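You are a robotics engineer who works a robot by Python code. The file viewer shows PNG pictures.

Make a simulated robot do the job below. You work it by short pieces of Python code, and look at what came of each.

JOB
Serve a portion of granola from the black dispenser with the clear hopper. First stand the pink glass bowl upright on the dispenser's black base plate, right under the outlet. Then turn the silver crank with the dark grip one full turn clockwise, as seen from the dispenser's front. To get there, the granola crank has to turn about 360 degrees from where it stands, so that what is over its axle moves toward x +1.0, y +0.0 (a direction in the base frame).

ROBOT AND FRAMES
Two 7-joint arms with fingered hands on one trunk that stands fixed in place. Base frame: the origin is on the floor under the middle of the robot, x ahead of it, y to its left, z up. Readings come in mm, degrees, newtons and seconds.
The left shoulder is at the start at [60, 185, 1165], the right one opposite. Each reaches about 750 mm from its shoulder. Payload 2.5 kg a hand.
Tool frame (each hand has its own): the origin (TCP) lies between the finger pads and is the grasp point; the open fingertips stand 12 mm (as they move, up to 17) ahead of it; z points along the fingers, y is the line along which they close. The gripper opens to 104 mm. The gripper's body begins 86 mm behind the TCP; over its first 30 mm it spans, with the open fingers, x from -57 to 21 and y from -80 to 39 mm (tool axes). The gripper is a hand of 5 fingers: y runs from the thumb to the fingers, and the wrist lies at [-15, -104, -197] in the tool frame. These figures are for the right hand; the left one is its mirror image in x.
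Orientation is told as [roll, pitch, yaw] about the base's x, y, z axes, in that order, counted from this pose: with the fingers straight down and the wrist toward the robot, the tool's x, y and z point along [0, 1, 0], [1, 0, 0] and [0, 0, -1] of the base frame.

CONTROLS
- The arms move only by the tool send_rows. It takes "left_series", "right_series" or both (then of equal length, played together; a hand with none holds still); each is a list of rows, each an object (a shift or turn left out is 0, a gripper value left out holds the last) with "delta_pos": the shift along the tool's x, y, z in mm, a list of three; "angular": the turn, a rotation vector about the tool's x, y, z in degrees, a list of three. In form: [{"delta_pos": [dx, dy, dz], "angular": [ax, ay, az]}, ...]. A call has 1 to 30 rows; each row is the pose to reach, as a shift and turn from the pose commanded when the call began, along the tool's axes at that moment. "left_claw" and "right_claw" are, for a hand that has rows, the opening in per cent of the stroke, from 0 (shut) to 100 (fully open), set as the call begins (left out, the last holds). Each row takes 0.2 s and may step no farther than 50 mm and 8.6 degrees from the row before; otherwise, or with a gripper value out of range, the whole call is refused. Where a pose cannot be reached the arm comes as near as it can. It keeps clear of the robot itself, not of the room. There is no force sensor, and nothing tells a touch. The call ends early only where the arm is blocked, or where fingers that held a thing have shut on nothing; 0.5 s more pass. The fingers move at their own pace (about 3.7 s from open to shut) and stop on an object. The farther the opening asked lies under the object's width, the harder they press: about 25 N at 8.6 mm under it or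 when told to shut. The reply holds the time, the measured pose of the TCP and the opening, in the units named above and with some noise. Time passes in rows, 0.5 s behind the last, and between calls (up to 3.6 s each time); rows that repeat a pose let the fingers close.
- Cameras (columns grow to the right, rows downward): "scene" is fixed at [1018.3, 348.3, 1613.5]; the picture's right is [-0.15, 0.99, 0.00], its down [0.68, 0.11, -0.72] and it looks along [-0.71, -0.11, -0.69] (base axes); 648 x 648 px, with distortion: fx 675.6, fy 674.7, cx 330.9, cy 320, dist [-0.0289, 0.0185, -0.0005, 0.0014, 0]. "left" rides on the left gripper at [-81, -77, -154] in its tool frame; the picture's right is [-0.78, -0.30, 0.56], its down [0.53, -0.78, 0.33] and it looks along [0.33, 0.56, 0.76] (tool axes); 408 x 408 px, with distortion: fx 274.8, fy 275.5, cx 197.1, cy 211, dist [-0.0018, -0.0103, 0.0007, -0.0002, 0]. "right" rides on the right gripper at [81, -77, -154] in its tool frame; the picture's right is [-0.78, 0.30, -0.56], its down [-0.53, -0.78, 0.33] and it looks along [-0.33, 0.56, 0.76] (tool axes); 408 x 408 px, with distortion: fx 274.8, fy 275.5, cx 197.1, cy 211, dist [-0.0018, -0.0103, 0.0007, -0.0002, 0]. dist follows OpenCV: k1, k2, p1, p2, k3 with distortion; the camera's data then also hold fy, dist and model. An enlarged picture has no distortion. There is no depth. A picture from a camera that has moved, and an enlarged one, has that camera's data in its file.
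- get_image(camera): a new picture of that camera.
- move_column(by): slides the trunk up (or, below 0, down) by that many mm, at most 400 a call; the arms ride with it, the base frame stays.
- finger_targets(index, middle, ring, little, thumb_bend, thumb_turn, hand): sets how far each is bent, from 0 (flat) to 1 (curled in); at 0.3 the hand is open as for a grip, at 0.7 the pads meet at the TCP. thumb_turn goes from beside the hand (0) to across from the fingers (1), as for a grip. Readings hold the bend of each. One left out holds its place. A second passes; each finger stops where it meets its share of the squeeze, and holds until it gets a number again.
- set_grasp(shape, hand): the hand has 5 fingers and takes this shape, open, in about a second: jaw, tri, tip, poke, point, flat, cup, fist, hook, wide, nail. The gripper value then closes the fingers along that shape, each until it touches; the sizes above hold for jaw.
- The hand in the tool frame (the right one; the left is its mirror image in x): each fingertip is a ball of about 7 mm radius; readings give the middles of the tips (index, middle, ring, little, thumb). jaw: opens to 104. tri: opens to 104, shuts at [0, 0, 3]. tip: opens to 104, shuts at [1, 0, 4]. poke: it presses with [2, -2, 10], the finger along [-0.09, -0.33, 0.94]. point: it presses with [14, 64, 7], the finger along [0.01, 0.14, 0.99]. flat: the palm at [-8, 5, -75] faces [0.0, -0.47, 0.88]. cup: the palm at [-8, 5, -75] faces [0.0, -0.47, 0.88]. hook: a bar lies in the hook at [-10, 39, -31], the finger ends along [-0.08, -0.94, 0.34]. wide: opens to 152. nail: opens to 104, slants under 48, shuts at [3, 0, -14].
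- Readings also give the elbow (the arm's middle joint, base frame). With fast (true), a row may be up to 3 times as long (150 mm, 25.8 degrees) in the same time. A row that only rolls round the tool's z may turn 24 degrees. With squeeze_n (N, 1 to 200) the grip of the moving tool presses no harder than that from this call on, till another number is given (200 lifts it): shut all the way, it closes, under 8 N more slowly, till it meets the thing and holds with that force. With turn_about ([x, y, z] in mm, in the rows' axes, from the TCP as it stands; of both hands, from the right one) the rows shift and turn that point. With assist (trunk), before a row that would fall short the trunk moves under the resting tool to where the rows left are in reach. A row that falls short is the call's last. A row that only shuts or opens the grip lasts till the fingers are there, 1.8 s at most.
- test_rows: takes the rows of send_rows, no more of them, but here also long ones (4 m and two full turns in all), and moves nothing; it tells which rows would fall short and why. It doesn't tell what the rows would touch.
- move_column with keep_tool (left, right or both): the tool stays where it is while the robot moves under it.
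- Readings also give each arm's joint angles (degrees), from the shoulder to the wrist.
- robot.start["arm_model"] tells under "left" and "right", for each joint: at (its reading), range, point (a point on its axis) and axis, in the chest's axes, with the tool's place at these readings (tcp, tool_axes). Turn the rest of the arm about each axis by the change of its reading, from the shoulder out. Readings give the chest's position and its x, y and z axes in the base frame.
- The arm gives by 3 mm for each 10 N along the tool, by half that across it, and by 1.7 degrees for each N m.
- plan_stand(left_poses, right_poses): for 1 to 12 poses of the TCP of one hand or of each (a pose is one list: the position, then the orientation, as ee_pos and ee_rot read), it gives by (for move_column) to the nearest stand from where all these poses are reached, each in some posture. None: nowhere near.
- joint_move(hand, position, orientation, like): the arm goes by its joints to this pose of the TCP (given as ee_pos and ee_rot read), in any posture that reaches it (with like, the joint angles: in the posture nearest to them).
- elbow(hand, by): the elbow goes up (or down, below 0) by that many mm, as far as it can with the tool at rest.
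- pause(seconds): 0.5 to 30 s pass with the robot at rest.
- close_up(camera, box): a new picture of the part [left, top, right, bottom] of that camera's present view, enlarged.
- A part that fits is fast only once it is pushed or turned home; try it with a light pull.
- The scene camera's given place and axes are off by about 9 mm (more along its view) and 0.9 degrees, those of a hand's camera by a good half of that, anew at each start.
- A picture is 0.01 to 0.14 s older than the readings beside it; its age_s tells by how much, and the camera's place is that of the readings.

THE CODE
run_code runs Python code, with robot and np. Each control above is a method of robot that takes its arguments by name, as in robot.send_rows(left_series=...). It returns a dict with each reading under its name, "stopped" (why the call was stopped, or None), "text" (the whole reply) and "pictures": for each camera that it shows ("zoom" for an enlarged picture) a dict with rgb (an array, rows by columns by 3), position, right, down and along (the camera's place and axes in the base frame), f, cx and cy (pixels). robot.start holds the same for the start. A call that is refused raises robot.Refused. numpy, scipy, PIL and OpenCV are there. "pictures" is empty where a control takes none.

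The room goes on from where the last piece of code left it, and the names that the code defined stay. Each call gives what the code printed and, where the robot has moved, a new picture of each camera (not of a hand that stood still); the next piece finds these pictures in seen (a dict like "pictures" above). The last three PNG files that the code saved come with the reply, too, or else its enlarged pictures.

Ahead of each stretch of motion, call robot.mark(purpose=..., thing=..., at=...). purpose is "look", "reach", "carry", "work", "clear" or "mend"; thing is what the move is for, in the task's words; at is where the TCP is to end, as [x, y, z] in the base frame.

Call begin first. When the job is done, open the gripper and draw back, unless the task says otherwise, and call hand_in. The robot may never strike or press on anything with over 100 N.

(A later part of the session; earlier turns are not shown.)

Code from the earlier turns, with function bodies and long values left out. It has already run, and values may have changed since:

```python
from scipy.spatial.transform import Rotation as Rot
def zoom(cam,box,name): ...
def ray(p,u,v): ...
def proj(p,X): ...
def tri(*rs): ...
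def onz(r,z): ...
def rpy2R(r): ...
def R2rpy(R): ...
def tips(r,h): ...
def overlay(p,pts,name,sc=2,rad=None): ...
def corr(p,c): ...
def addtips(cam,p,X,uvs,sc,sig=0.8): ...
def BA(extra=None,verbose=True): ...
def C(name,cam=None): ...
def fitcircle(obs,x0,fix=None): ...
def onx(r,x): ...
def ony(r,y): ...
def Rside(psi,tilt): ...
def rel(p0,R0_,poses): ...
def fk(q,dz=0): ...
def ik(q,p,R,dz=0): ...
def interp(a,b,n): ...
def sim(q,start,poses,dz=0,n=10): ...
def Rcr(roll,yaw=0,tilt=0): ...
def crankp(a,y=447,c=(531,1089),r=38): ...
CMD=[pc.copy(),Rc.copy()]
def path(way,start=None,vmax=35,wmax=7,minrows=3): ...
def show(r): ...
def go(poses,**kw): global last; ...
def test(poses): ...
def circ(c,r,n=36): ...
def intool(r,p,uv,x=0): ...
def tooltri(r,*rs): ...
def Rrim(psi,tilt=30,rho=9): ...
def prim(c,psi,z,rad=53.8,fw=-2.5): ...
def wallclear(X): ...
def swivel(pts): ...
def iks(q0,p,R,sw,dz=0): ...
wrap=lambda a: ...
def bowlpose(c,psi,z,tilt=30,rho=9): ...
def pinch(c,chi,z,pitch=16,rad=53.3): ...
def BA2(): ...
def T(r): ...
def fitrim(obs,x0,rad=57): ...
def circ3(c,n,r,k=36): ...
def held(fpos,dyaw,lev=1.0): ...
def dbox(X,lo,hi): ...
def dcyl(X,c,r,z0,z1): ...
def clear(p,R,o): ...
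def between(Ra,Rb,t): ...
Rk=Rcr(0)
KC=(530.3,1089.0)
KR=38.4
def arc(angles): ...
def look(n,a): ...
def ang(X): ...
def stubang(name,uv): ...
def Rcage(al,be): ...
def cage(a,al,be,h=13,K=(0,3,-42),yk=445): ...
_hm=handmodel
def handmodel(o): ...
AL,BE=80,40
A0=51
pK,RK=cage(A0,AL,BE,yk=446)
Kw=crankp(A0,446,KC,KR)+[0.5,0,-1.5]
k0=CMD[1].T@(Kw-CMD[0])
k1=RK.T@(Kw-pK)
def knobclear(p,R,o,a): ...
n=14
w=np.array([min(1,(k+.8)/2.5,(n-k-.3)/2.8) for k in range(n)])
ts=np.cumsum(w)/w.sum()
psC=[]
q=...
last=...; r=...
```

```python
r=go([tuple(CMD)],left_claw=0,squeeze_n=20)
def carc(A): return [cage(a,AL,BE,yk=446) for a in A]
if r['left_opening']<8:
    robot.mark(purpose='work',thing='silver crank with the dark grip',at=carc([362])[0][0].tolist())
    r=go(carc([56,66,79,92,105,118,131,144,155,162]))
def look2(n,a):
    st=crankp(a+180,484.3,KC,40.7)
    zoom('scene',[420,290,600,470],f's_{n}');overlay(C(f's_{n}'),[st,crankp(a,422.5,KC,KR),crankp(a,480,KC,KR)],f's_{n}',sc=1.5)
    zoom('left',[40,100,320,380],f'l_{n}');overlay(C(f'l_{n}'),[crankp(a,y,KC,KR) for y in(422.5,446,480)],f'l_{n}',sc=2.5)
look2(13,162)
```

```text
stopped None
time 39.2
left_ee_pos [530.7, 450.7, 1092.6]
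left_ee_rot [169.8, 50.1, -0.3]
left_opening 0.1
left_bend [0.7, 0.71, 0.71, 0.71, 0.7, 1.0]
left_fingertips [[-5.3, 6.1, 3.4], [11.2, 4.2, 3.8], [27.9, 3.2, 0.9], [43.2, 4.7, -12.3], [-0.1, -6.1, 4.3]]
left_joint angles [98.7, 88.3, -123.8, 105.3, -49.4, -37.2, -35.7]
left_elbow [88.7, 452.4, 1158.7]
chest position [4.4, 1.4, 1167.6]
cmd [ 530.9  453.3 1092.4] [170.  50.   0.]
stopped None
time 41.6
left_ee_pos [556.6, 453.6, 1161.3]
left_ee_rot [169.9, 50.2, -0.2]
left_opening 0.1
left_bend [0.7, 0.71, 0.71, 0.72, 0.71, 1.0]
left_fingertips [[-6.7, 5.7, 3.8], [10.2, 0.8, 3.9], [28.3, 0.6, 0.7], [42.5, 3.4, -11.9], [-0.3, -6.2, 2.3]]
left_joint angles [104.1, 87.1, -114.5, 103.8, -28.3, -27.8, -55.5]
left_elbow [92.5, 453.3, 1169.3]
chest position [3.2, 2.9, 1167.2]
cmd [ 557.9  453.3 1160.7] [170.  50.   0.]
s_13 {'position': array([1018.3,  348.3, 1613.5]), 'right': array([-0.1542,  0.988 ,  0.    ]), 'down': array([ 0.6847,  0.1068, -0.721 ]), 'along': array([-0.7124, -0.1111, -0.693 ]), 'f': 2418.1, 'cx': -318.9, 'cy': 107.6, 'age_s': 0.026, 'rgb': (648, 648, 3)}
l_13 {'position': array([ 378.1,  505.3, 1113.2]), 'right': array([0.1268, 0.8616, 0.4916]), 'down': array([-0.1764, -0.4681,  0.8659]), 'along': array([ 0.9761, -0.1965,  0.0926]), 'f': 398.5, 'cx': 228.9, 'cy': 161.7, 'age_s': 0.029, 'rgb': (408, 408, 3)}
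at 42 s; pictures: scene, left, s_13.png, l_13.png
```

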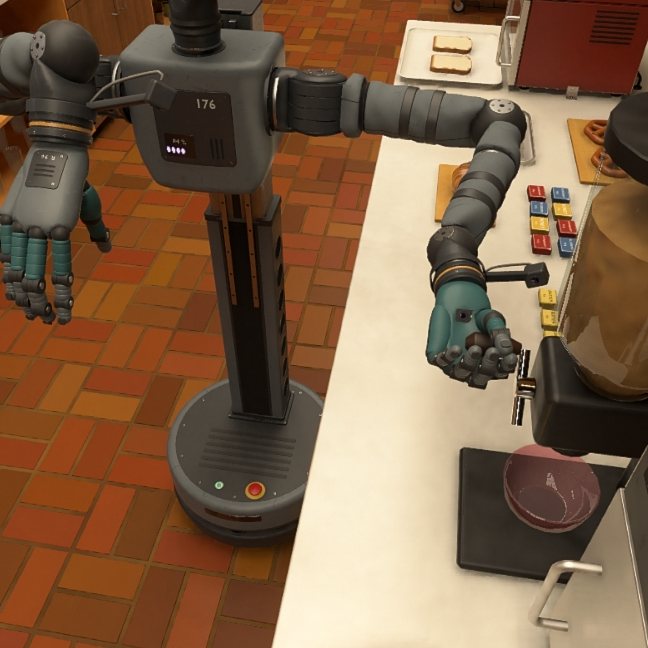

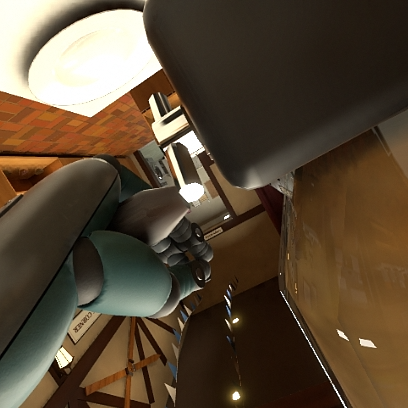

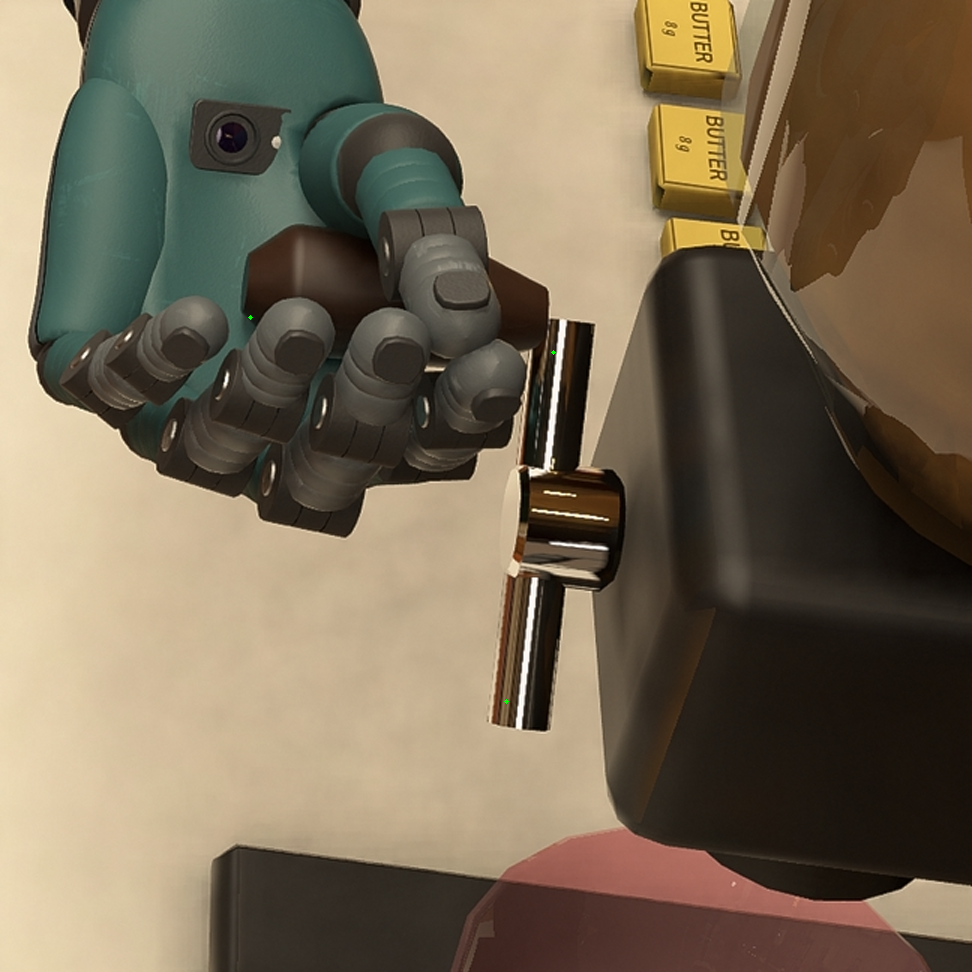

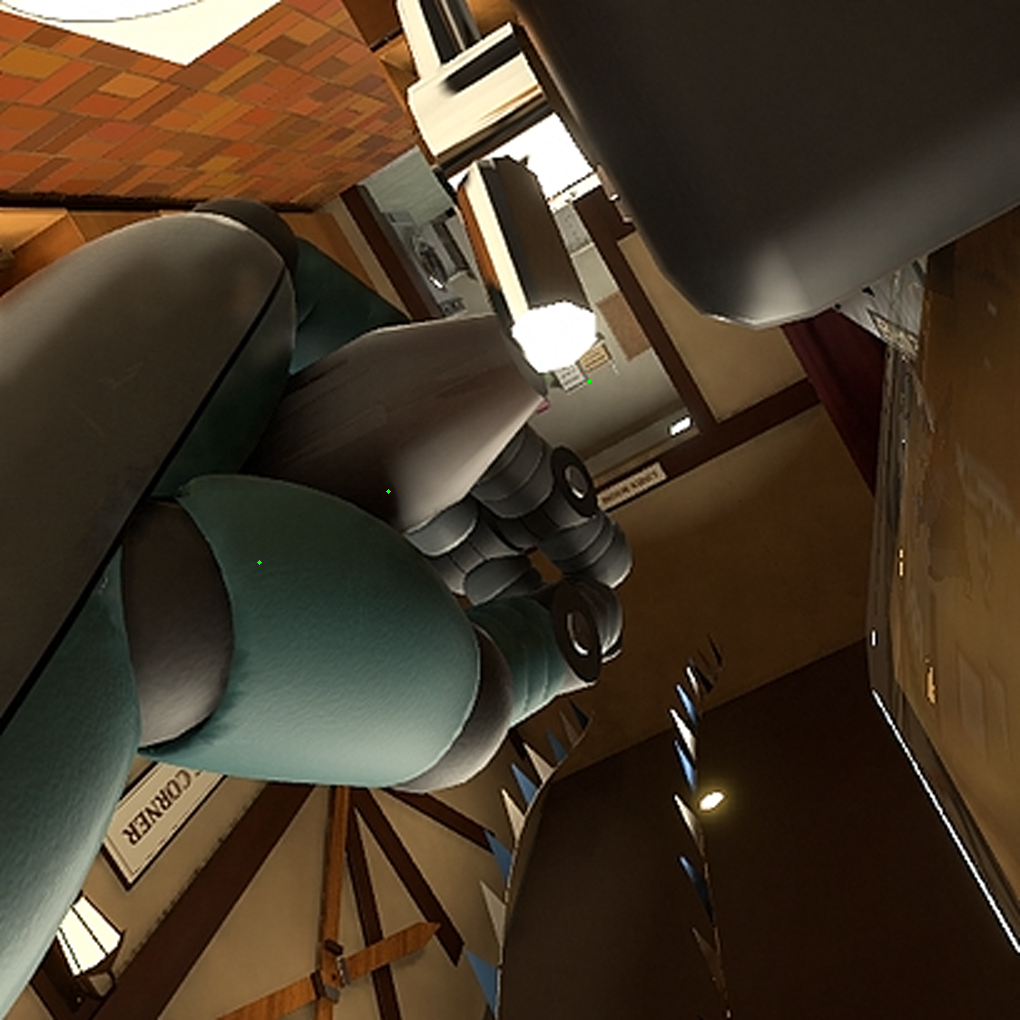

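```python
r=go(carc([168,178,191,204,217,230,243,256,269,282,295,308,321,334,347,358,365]))
look2(14,360)
zoom('scene',[490,430,610,550],'s_14b')
```

```text
stopped stopped in row 7 (left hand): the arm was blocked; the commanded pose is now the measured one
time 43.4
left_ee_pos [592.3, 455.4, 1164.1]
left_ee_rot [170.9, 52.6, 0.1]
left_opening 0.1
left_bend [0.7, 0.71, 0.71, 0.71, 0.71, 1.0]
left_fingertips [[-6.7, 5.7, 3.8], [11.2, 3.0, 2.9], [27.8, 3.2, 0.5], [42.6, 4.7, -12.2], [1.5, -5.0, 1.2]]
left_joint angles [105.2, 81.4, -114.2, 96.1, -21.9, -23.6, -59.7]
left_elbow [122.8, 448.5, 1176.2]
chest position [6.6, 1.7, 1167.7]
cmd [ 550.2  453.3 1072.2] [170.  50.   0.]
time: 43.4
left_ee_pos: [592.3, 455.4, 1164.1]
left_ee_rot: [170.9, 52.6, 0.1]
left_opening: 0.1
left_shape: jaw
left_bend: [0.7, 0.71, 0.71, 0.71, 0.71, 1.0]
left_fingertips: [[-6.7, 5.7, 3.8], [11.2, 3.0, 2.9], [27.8, 3.2, 0.5], [42.6, 4.7, -12.2], [1.5, -5.0, 1.2]]
left_joint angles: [105.2, 81.4, -114.2, 96.1, -21.9, -23.6, -59.7]
left_elbow: [122.8, 448.5, 1176.2]
right_ee_pos: [528.5, 11.6, 1165.7]
right_ee_rot: [-0.1, 0.4, -0.1]
right_opening: 103.8
right_shape: jaw
right_bend: [0.3, 0.3, 0.3, 0.3, 0.3, 0.97]
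right_fingertips: [[6.3, 58.2, 3.6], [-10.4, 58.8, 4.3], [-28.2, 59.2, -0.6], [-43.4, 57.4, -18.7], [0.1, -59.7, 2.0]]
right_joint angles: [112.2, 10.7, -78.9, 72.7, -106.4, 93.4, -120.0]
right_elbow: [307.8, -216.0, 1272.8]
left joints allow a turn about the tool's z of: [150.0, 0.0]
trunk travel left (down, up): [-723.0, 127.0]
chest position: [6.6, 1.7, 1167.7]
chest axes: [[1.0, -0.0025, -0.0057], [0.0024, 1.0, -0.0021], [0.0057, 0.0021, 1.0]]
stopped in row 7 (left hand): the arm was blocked; the commanded pose is now the measured one
s_14 {'position': array([1018.3,  348.3, 1613.5]), 'right': array([-0.1542,  0.988 ,  0.    ]), 'down': array([ 0.6847,  0.1068, -0.721 ]), 'along': array([-0.7124, -0.1111, -0.693 ]), 'f': 2418.1, 'cx': -318.9, 'cy': 107.6, 'age_s': 0.019, 'rgb': (648, 648, 3)}
l_14 {'position': array([ 412.6,  508.3, 1124.7]), 'right': array([0.1574, 0.8544, 0.4952]), 'down': array([-0.143 , -0.4763,  0.8675]), 'along': array([ 0.9771, -0.2074,  0.0472]), 'f': 398.5, 'cx': 228.9, 'cy': 161.7, 'age_s': 0.023, 'rgb': (408, 408, 3)}
s_14b {'position': array([1018.3,  348.3, 1613.5]), 'right': array([-0.1542,  0.988 ,  0.    ]), 'down': array([ 0.6847,  0.1068, -0.721 ]), 'along': array([-0.7124, -0.1111, -0.693 ]), 'f': 3604.7, 'cx': -849.5, 'cy': -588.8, 'age_s': 0.019, 'rgb': (648, 648, 3)}
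at 43 s; pictures: scene, right, left, s_14.png, l_14.png, s_14b.png
```

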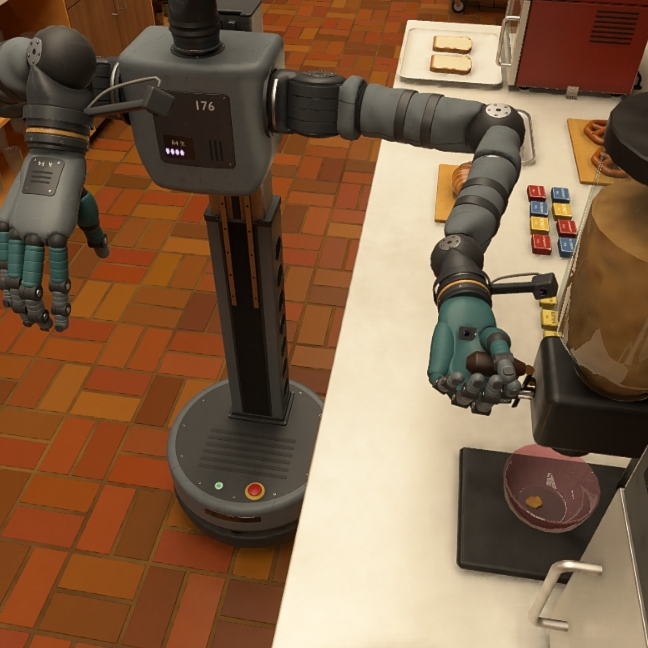

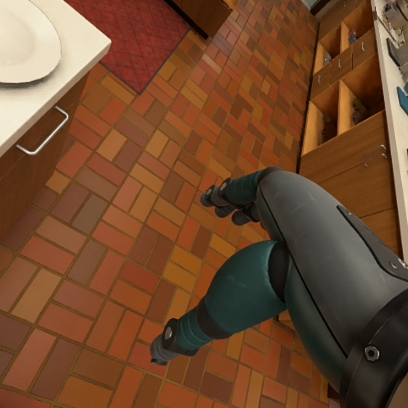

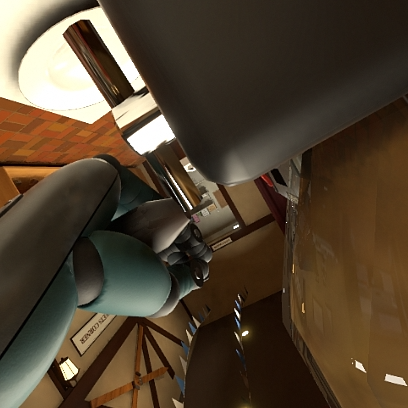

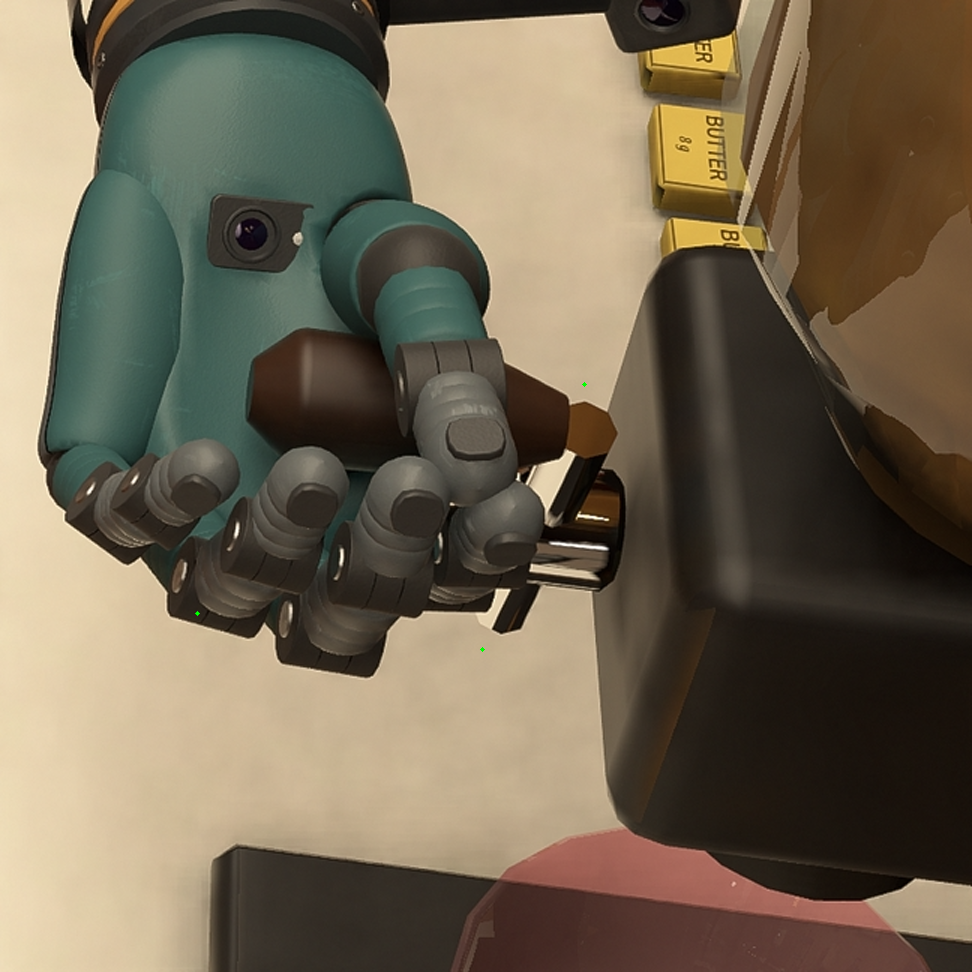

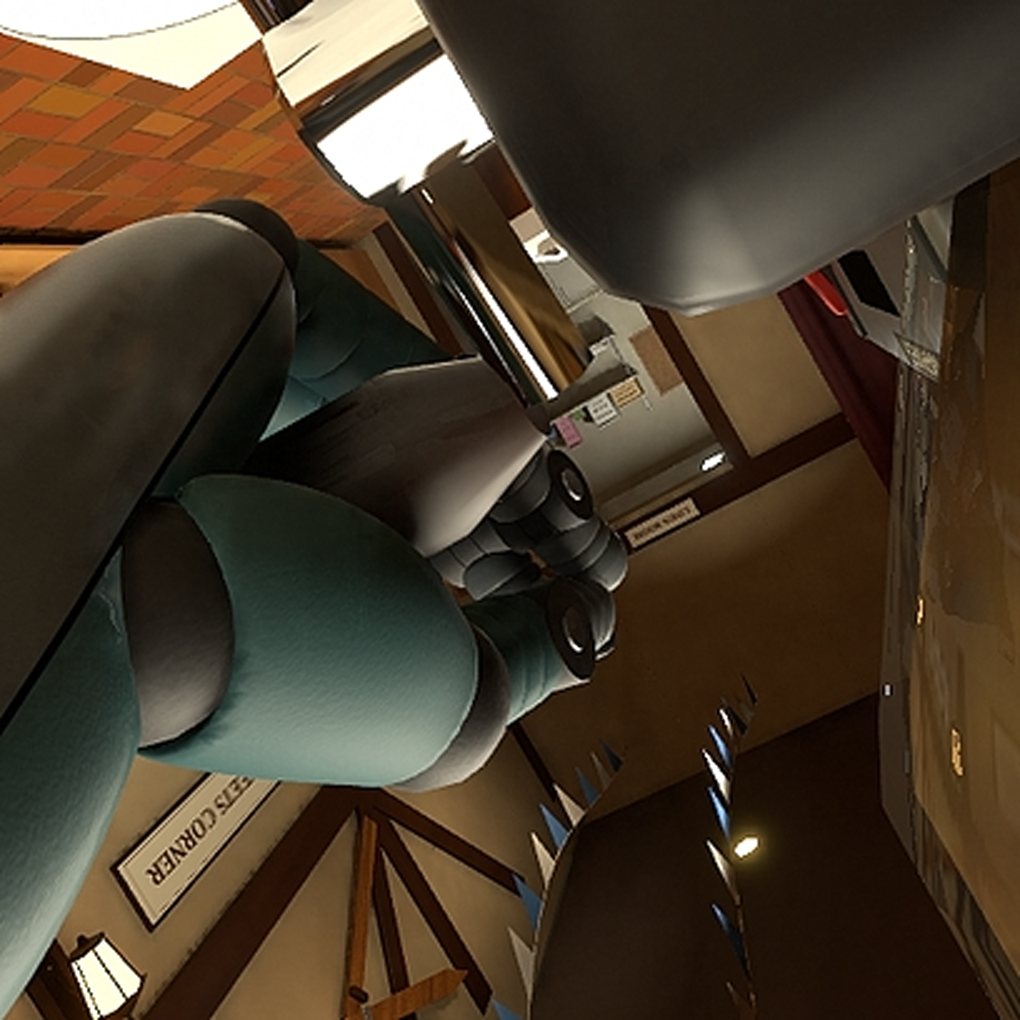

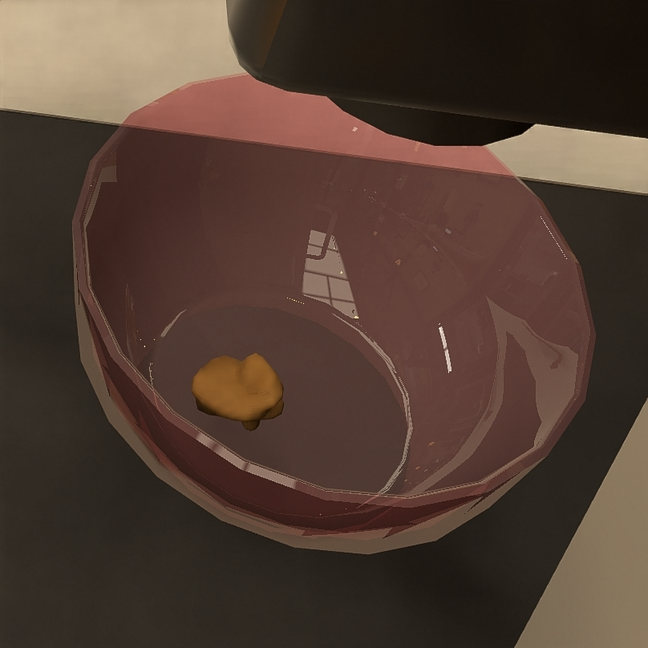

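```python
r14=last
CMD[0],CMD[1]=T(r14)
g=robot.get_image(camera='left');print({k:v for k,v in g.items() if k!='pictures'},g['pictures']['left']['position'])
zoom('scene',[470,335,578,443],'s_15');zoom('left',[50,0,290,240],'l_15')
def angfit(name,uv,y,rad,off=0,lo=0,hi=360):
    A=np.arange(lo,hi,.5);E=[np.linalg.norm(proj(C(name),crankp(a+off,y,KC,rad))[0]-uv) for a in A];i=np.argmin(E);return A[i],round(E[i],1)
print('cap',angfit('s_14',np.array([250,392])/1.5-.5,422.5,KR,lo=150,hi=260))
print('armend',angfit('s_14',np.array([588,431])/1.5-.5,484.3,40.7,lo=150,hi=260))
print('root l',angfit('l_14',np.array([512,396])/2.5-.5,479,KR,lo=150,hi=260))
print('root tri',tri(ray(C('l_14'),512/2.5-.5,396/2.5-.5),ray(C('s_14'),566/1.5-.5,428/1.5-.5)))
print('prev cap',angfit('s_13',np.array([245,283])/1.5-.5,422.5,KR,lo=100,hi=200),tri(ray(C('l_13'),522/2.5-.5,355/2.5-.5),ray(C('s_13'),547/1.5-.5,318/1.5-.5)))
for n,sc in(('s_15',1.5),('l_15',2.5)):
    overlay(C(n),[crankp(198+o,484.3,KC,rr) for o in(0,180) for rr in(0,20,40.7)]+[crankp(198,422.5,KC,KR)],n,sc=sc)
```

```text
{'stopped': None, 'text': 'taken', 'taken': ''} [ 412.6  508.3 1124.7]
s_15 {'position': array([1018.3,  348.3, 1613.5]), 'right': array([-0.1542,  0.988 ,  0.    ]), 'down': array([ 0.6847,  0.1068, -0.721 ]), 'along': array([-0.7124, -0.1111, -0.693 ]), 'f': 4028.9, 'cx': -830.1, 'cy': -89.6, 'age_s': 0.019, 'rgb': (648, 648, 3)}
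l_15 {'position': array([ 412.6,  508.3, 1124.7]), 'right': array([0.1574, 0.8544, 0.4952]), 'down': array([-0.143 , -0.4763,  0.8675]), 'along': array([ 0.9771, -0.2074,  0.0472]), 'f': 462.6, 'cx': 250.2, 'cy': 358.7, 'age_s': 0.023, 'rgb': (408, 408, 3)}
cap (np.float64(193.5), np.float64(0.3))
armend (np.float64(195.5), np.float64(1.3))
root l (np.float64(167.5), np.float64(1.1))
root tri (array([ 538.6,  477.8, 1126.8]), [3.3, 3.3])
prev cap (np.float64(135.0), np.float64(8.6)) (array([ 500.4,  479.3, 1117.3]), [1.9, 1.9])
at 43 s; pictures: s_15.png, l_15.png
```

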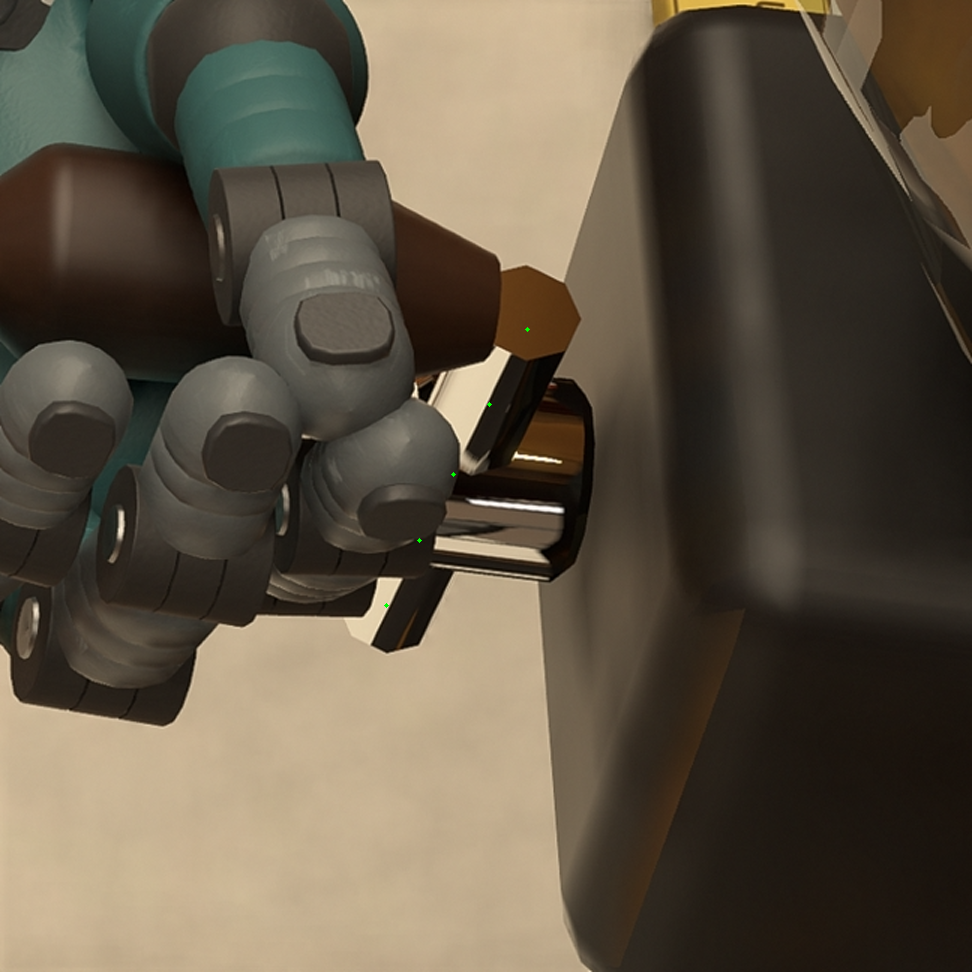

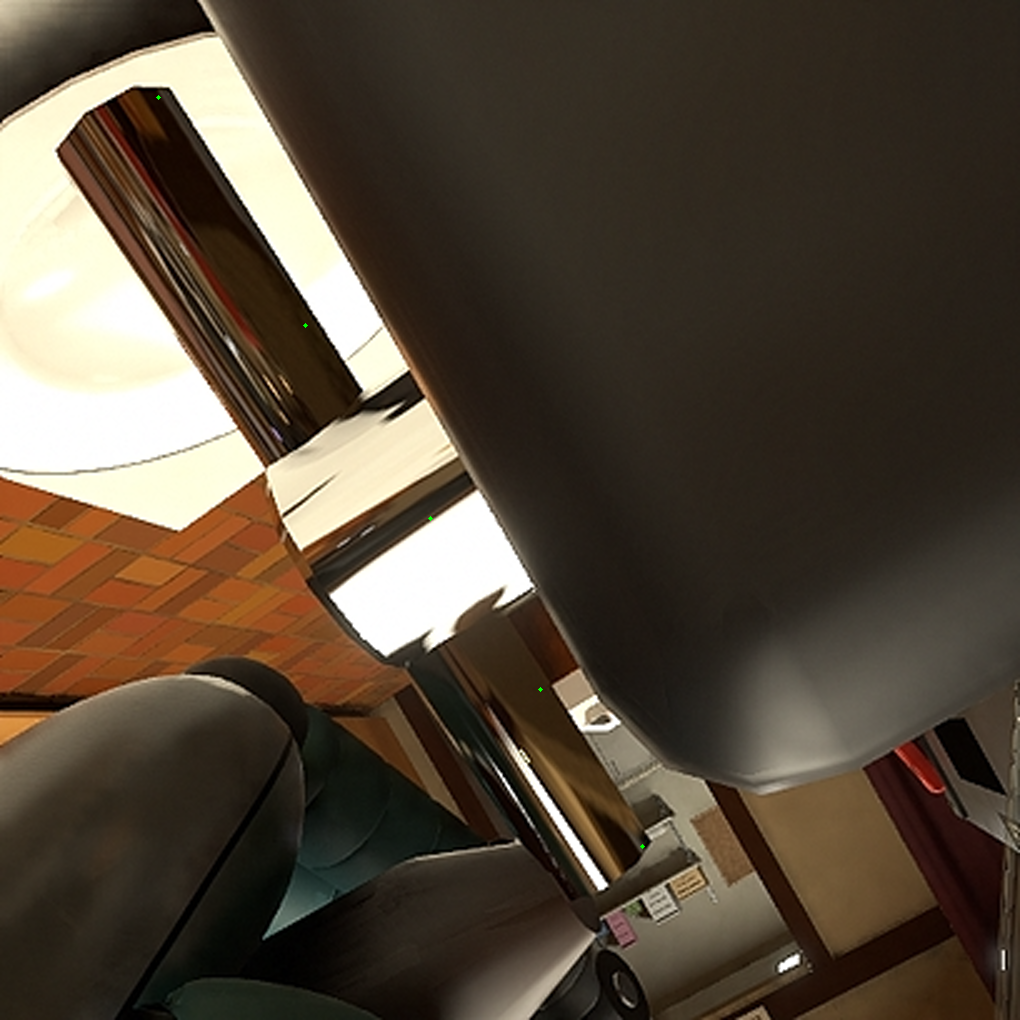

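```python
KC=(530.3,1090.7);KR=40.2
def go(poses,**kw):
    global last
    r=robot.send_rows(left_series=rel(CMD[0],CMD[1],poses),**kw);last=r
    CMD[0],CMD[1]=np.array(poses[-1][0],float),poses[-1][1]
    show(r);print('cmd',CMD[0].round(1),R2rpy(CMD[1]).round(1))
    if r['stopped']: CMD[0],CMD[1]=T(r)
    return r
RP=CMD[1].copy();wP=RP[:,2]*[1,0,1];wP/=np.linalg.norm(wP);nP=np.array([wP[2],0,-wP[0]])
def pin(a,zk=-66,yk=-1.5,y=454): return (crankp(a,y,KC,KR)-zk*wP-yk*nP,RP)
d=crankp(194.5,454,KC,KR)-CMD[0];print('now',d@wP,d@nP,pin(194.5)[0]-CMD[0])
ps1=[pin(a) for a in(197,204,212,218)];ps2=[pin(a,zk=-66+3*min(1,max(0,(a-235)/40)),yk=-2) for a in(224,233,244,255,266,277,288,299,309,316)]
t=test(ps1+ps2);print(t)
if t.startswith('every'):
    robot.mark(purpose='work',thing='silver crank with the dark grip',at=pin(360,zk=-25)[0].tolist())
    r=go(ps1)
    if not r['stopped'] and np.linalg.norm(CMD[0]-r['left_ee_pos'])<5.5:
        r=go(ps2);look2(16,316)
    else: look2(16,218)
    zoom('scene',[490,430,610,550],'s_16b')
```

```text
now -62.19959610105891 -4.1627204605640395 [ 1.4010698  -1.4         4.42381662]
every row is in reach
left fingertips at the last pose, as now bent (base frame): [[608.0, 460.0, 1100.0], [608.0, 443.0, 1102.0], [608.0, 426.0, 1102.0], [602.0, 409.0, 1094.0], [601.0, 453.0, 1107.0]]
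stopped None
time 44.7
left_ee_pos [601.4, 454.0, 1163.9]
left_ee_rot [170.9, 51.4, 0.2]
left_opening 0.1
left_bend [0.7, 0.7, 0.7, 0.7, 0.7, 1.0]
left_fingertips [[-6.2, 7.4, 4.3], [11.3, 7.3, 4.6], [27.9, 7.8, 1.2], [42.7, 9.9, -12.5], [0.0, -9.0, 3.5]]
left_joint angles [102.0, 78.2, -112.7, 92.7, -27.1, -24.5, -53.5]
left_elbow [132.9, 445.7, 1176.2]
chest position [4.2, 1.6, 1167.7]
cmd [ 608.4  454.  1161.3] [170.9  52.6   0.1]
s_16 {'position': array([1018.3,  348.3, 1613.5]), 'right': array([-0.1542,  0.988 ,  0.    ]), 'down': array([ 0.6847,  0.1068, -0.721 ]), 'along': array([-0.7124, -0.1111, -0.693 ]), 'f': 2418.1, 'cx': -318.9, 'cy': 107.6, 'age_s': 0.048, 'rgb': (648, 648, 3)}
l_16 {'position': array([ 423.6,  507.4, 1119.7]), 'right': array([0.1471, 0.8544, 0.4983]), 'down': array([-0.1591, -0.4768,  0.8645]), 'along': array([ 0.9762, -0.2064,  0.0659]), 'f': 398.5, 'cx': 228.9, 'cy': 161.7, 'age_s': 0.051, 'rgb': (408, 408, 3)}
s_16b {'position': array([1018.3,  348.3, 1613.5]), 'right': array([-0.1542,  0.988 ,  0.    ]), 'down': array([ 0.6847,  0.1068, -0.721 ]), 'along': array([-0.7124, -0.1111, -0.693 ]), 'f': 3604.7, 'cx': -849.5, 'cy': -588.8, 'age_s': 0.048, 'rgb': (648, 648, 3)}
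at 45 s; pictures: scene, right, left, s_16.png, l_16.png, s_16b.png
```

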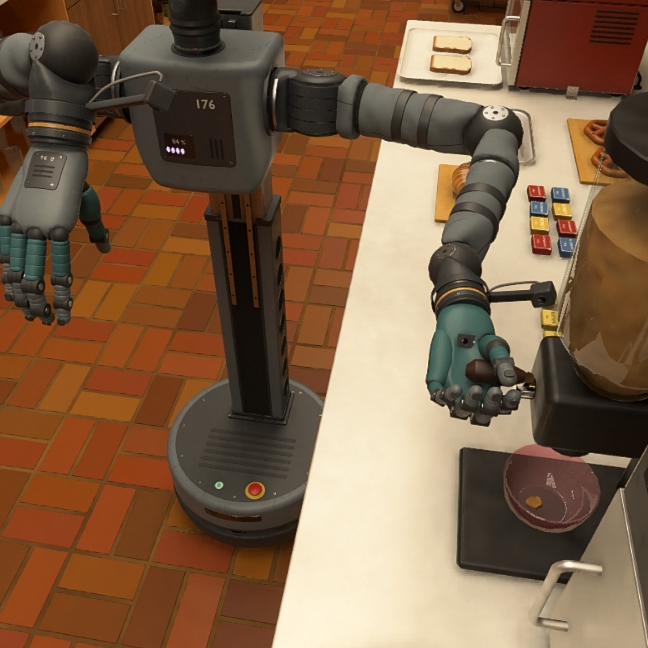

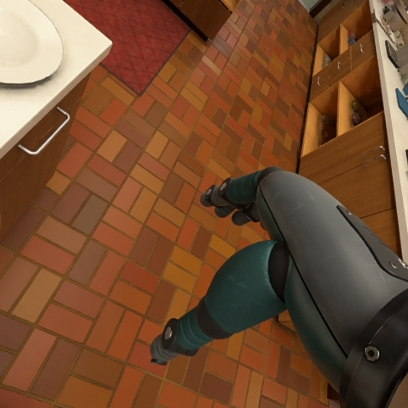

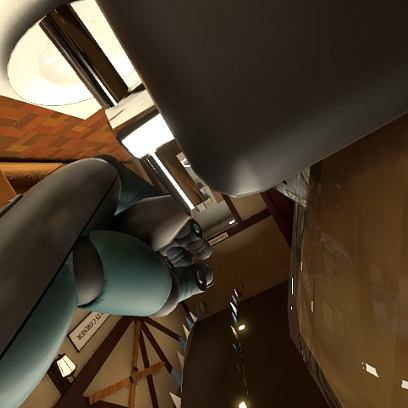

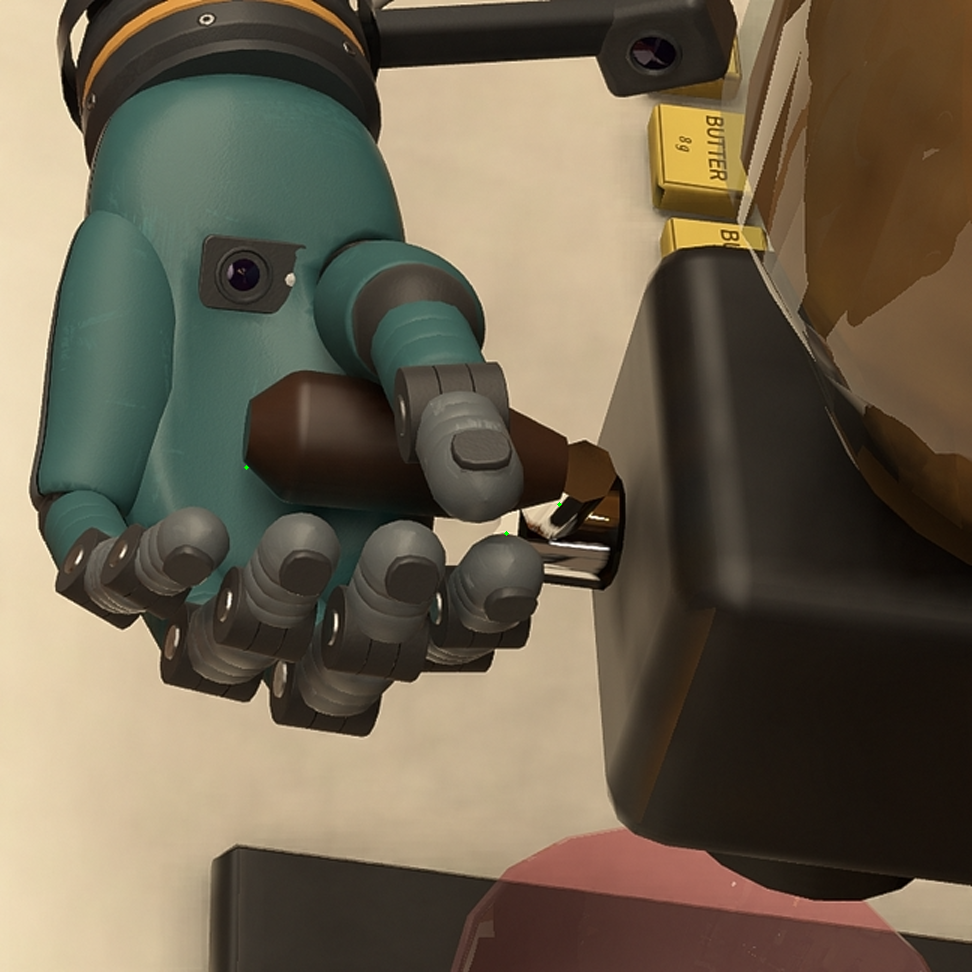

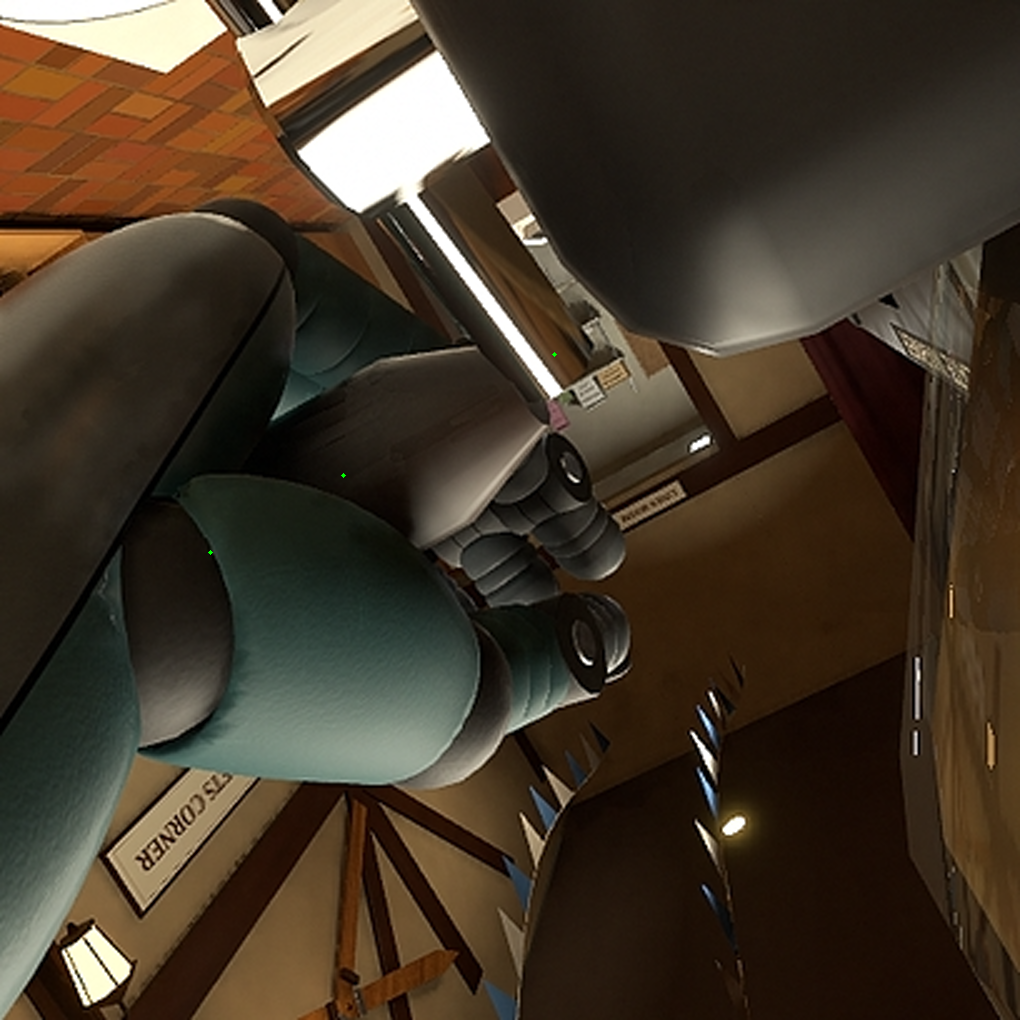

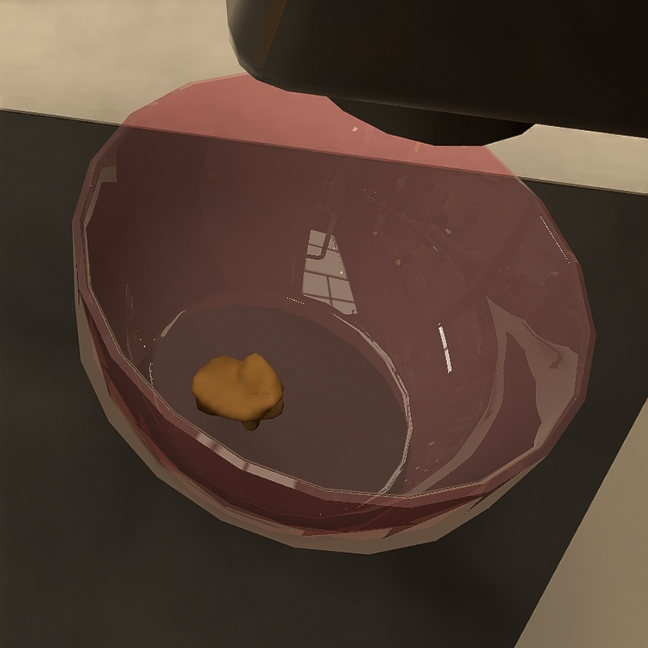

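```python
import re,ast
def cmdpose():
    A=[];B=[];ft=np.array(last['left_fingertips'])
    for dp in([0,0,0],[300,0,0],[0,300,0],[0,0,-300],[-300,-300,100]):
        t=robot.test_rows(left_series=[{'delta_pos':dp}])['text']
        X=np.array(ast.literal_eval(re.search(r'\(base frame\): (\[\[.*\]\])',t).group(1)))
        A+=list(ft+dp);B+=list(X)
    A=np.array(A);B=np.array(B);R,res=Rot.align_vectors(B-B.mean(0),A-A.mean(0));R=R.as_matrix()
    return B.mean(0)-R@A.mean(0),R,res
pcm,Rcm,res=cmdpose();print(pcm.round(1),R2rpy(Rcm).round(2),res,last['left_ee_pos'],last['left_ee_rot'])
print('cap',angfit('s_16',np.array([247,433])/1.5-.5,422.5,KR,lo=150,hi=260))
print('armend',angfit('s_16',np.array([586,472])/1.5-.5,484.3,40.7,lo=150,hi=260))
```

```text
[ 599.7  453.2 1164.1] [171.15  51.06   0.35] 4.283211530850256 [601.4, 454.0, 1163.9] [170.9, 51.4, 0.2]
cap (np.float64(209.0), np.float64(1.6))
armend (np.float64(208.5), np.float64(0.5))
at 45 s; pictures: scene
```

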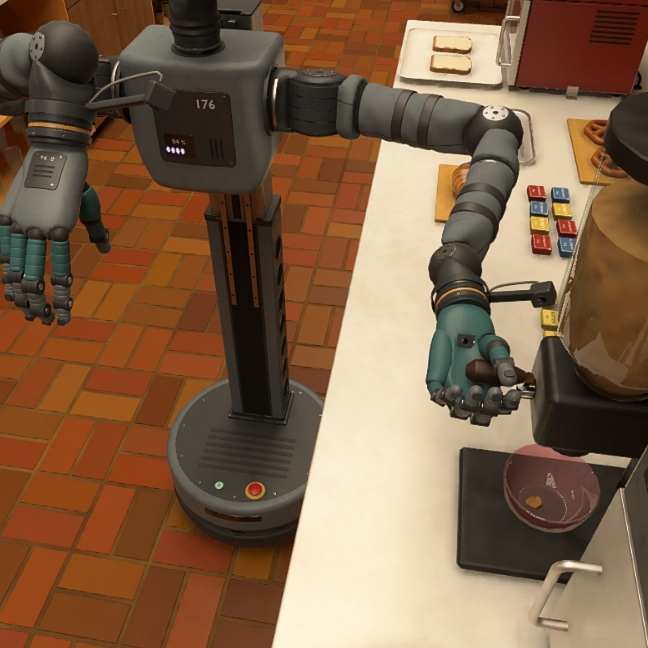

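```python
CMD[0],CMD[1]=pcm,Rcm
RP=Rcm.copy();wP=RP[:,2]*[1,0,1];wP/=np.linalg.norm(wP);nP=np.array([wP[2],0,-wP[0]])
d=crankp(208.7,454,KC,KR)-CMD[0];print('now',d@wP,d@nP)
seq=[(214,-63.5,-2),(223,-64,-2),(234,-64,-2),(246,-64,-2),(258,-64,-2),(270,-63.5,-2),(282,-63,-2),(293,-62,-2),(302,-59,-1.5),(308,-54,0.5),(312,-47,2.5),(316,-40,4),(321,-34,4.5),(328,-30,5),(337,-28,5),(346,-28,5),(352,-28,5)]
ps=[pin(*x,y=453.5) for x in seq]
t=test(ps);print(t)
if t.startswith('every'):
    r=go(ps,left_claw=0)
    look2(17,352)
    zoom('scene',[440,335,610,505],'s_17b')
```

```text
now -62.939060950409754 -1.834875884740205
every row is in reach
left fingertips at the last pose, as now bent (base frame): [[562.0, 460.0, 1069.0], [564.0, 443.0, 1071.0], [563.0, 426.0, 1069.0], [557.0, 409.0, 1061.0], [552.0, 454.0, 1082.0]]
stopped None
time 48.6
left_ee_pos [557.5, 452.3, 1068.0]
left_ee_rot [170.5, 51.5, -0.2]
left_opening 1.0
left_bend [0.63, 0.7, 0.7, 0.7, 0.69, 1.0]
left_fingertips [[-6.4, 13.0, 6.1], [11.3, 7.3, 4.6], [27.9, 7.8, 1.2], [42.7, 9.9, -12.5], [-0.2, -7.8, 1.7]]
left_joint angles [81.7, 82.1, -109.6, 97.5, -52.4, -37.0, -31.4]
left_elbow [113.5, 451.3, 1152.0]
chest position [7.2, 3.3, 1167.8]
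cmd [ 554.5  453.5 1072.4] [171.1  51.1   0.3]
s_17 {'position': array([1018.3,  348.3, 1613.5]), 'right': array([-0.1542,  0.988 ,  0.    ]), 'down': array([ 0.6847,  0.1068, -0.721 ]), 'along': array([-0.7124, -0.1111, -0.693 ]), 'f': 2418.1, 'cx': -318.9, 'cy': 107.6, 'age_s': 0.033, 'rgb': (648, 648, 3)}
l_17 {'position': array([ 379.3,  506.8, 1023.7]), 'right': array([0.1515, 0.8567, 0.4931]), 'down': array([-0.1593, -0.4711,  0.8676]), 'along': array([ 0.9755, -0.2099,  0.0651]), 'f': 398.5, 'cx': 228.9, 'cy': 161.7, 'age_s': 0.036, 'rgb': (408, 408, 3)}
s_17b {'position': array([1018.3,  348.3, 1613.5]), 'right': array([-0.1542,  0.988 ,  0.    ]), 'down': array([ 0.6847,  0.1068, -0.721 ]), 'along': array([-0.7124, -0.1111, -0.693 ]), 'f': 2556.2, 'cx': -412.8, 'cy': -57.0, 'age_s': 0.033, 'rgb': (648, 648, 3)}
at 49 s; pictures: scene, left, s_17.png, l_17.png, s_17b.png
```

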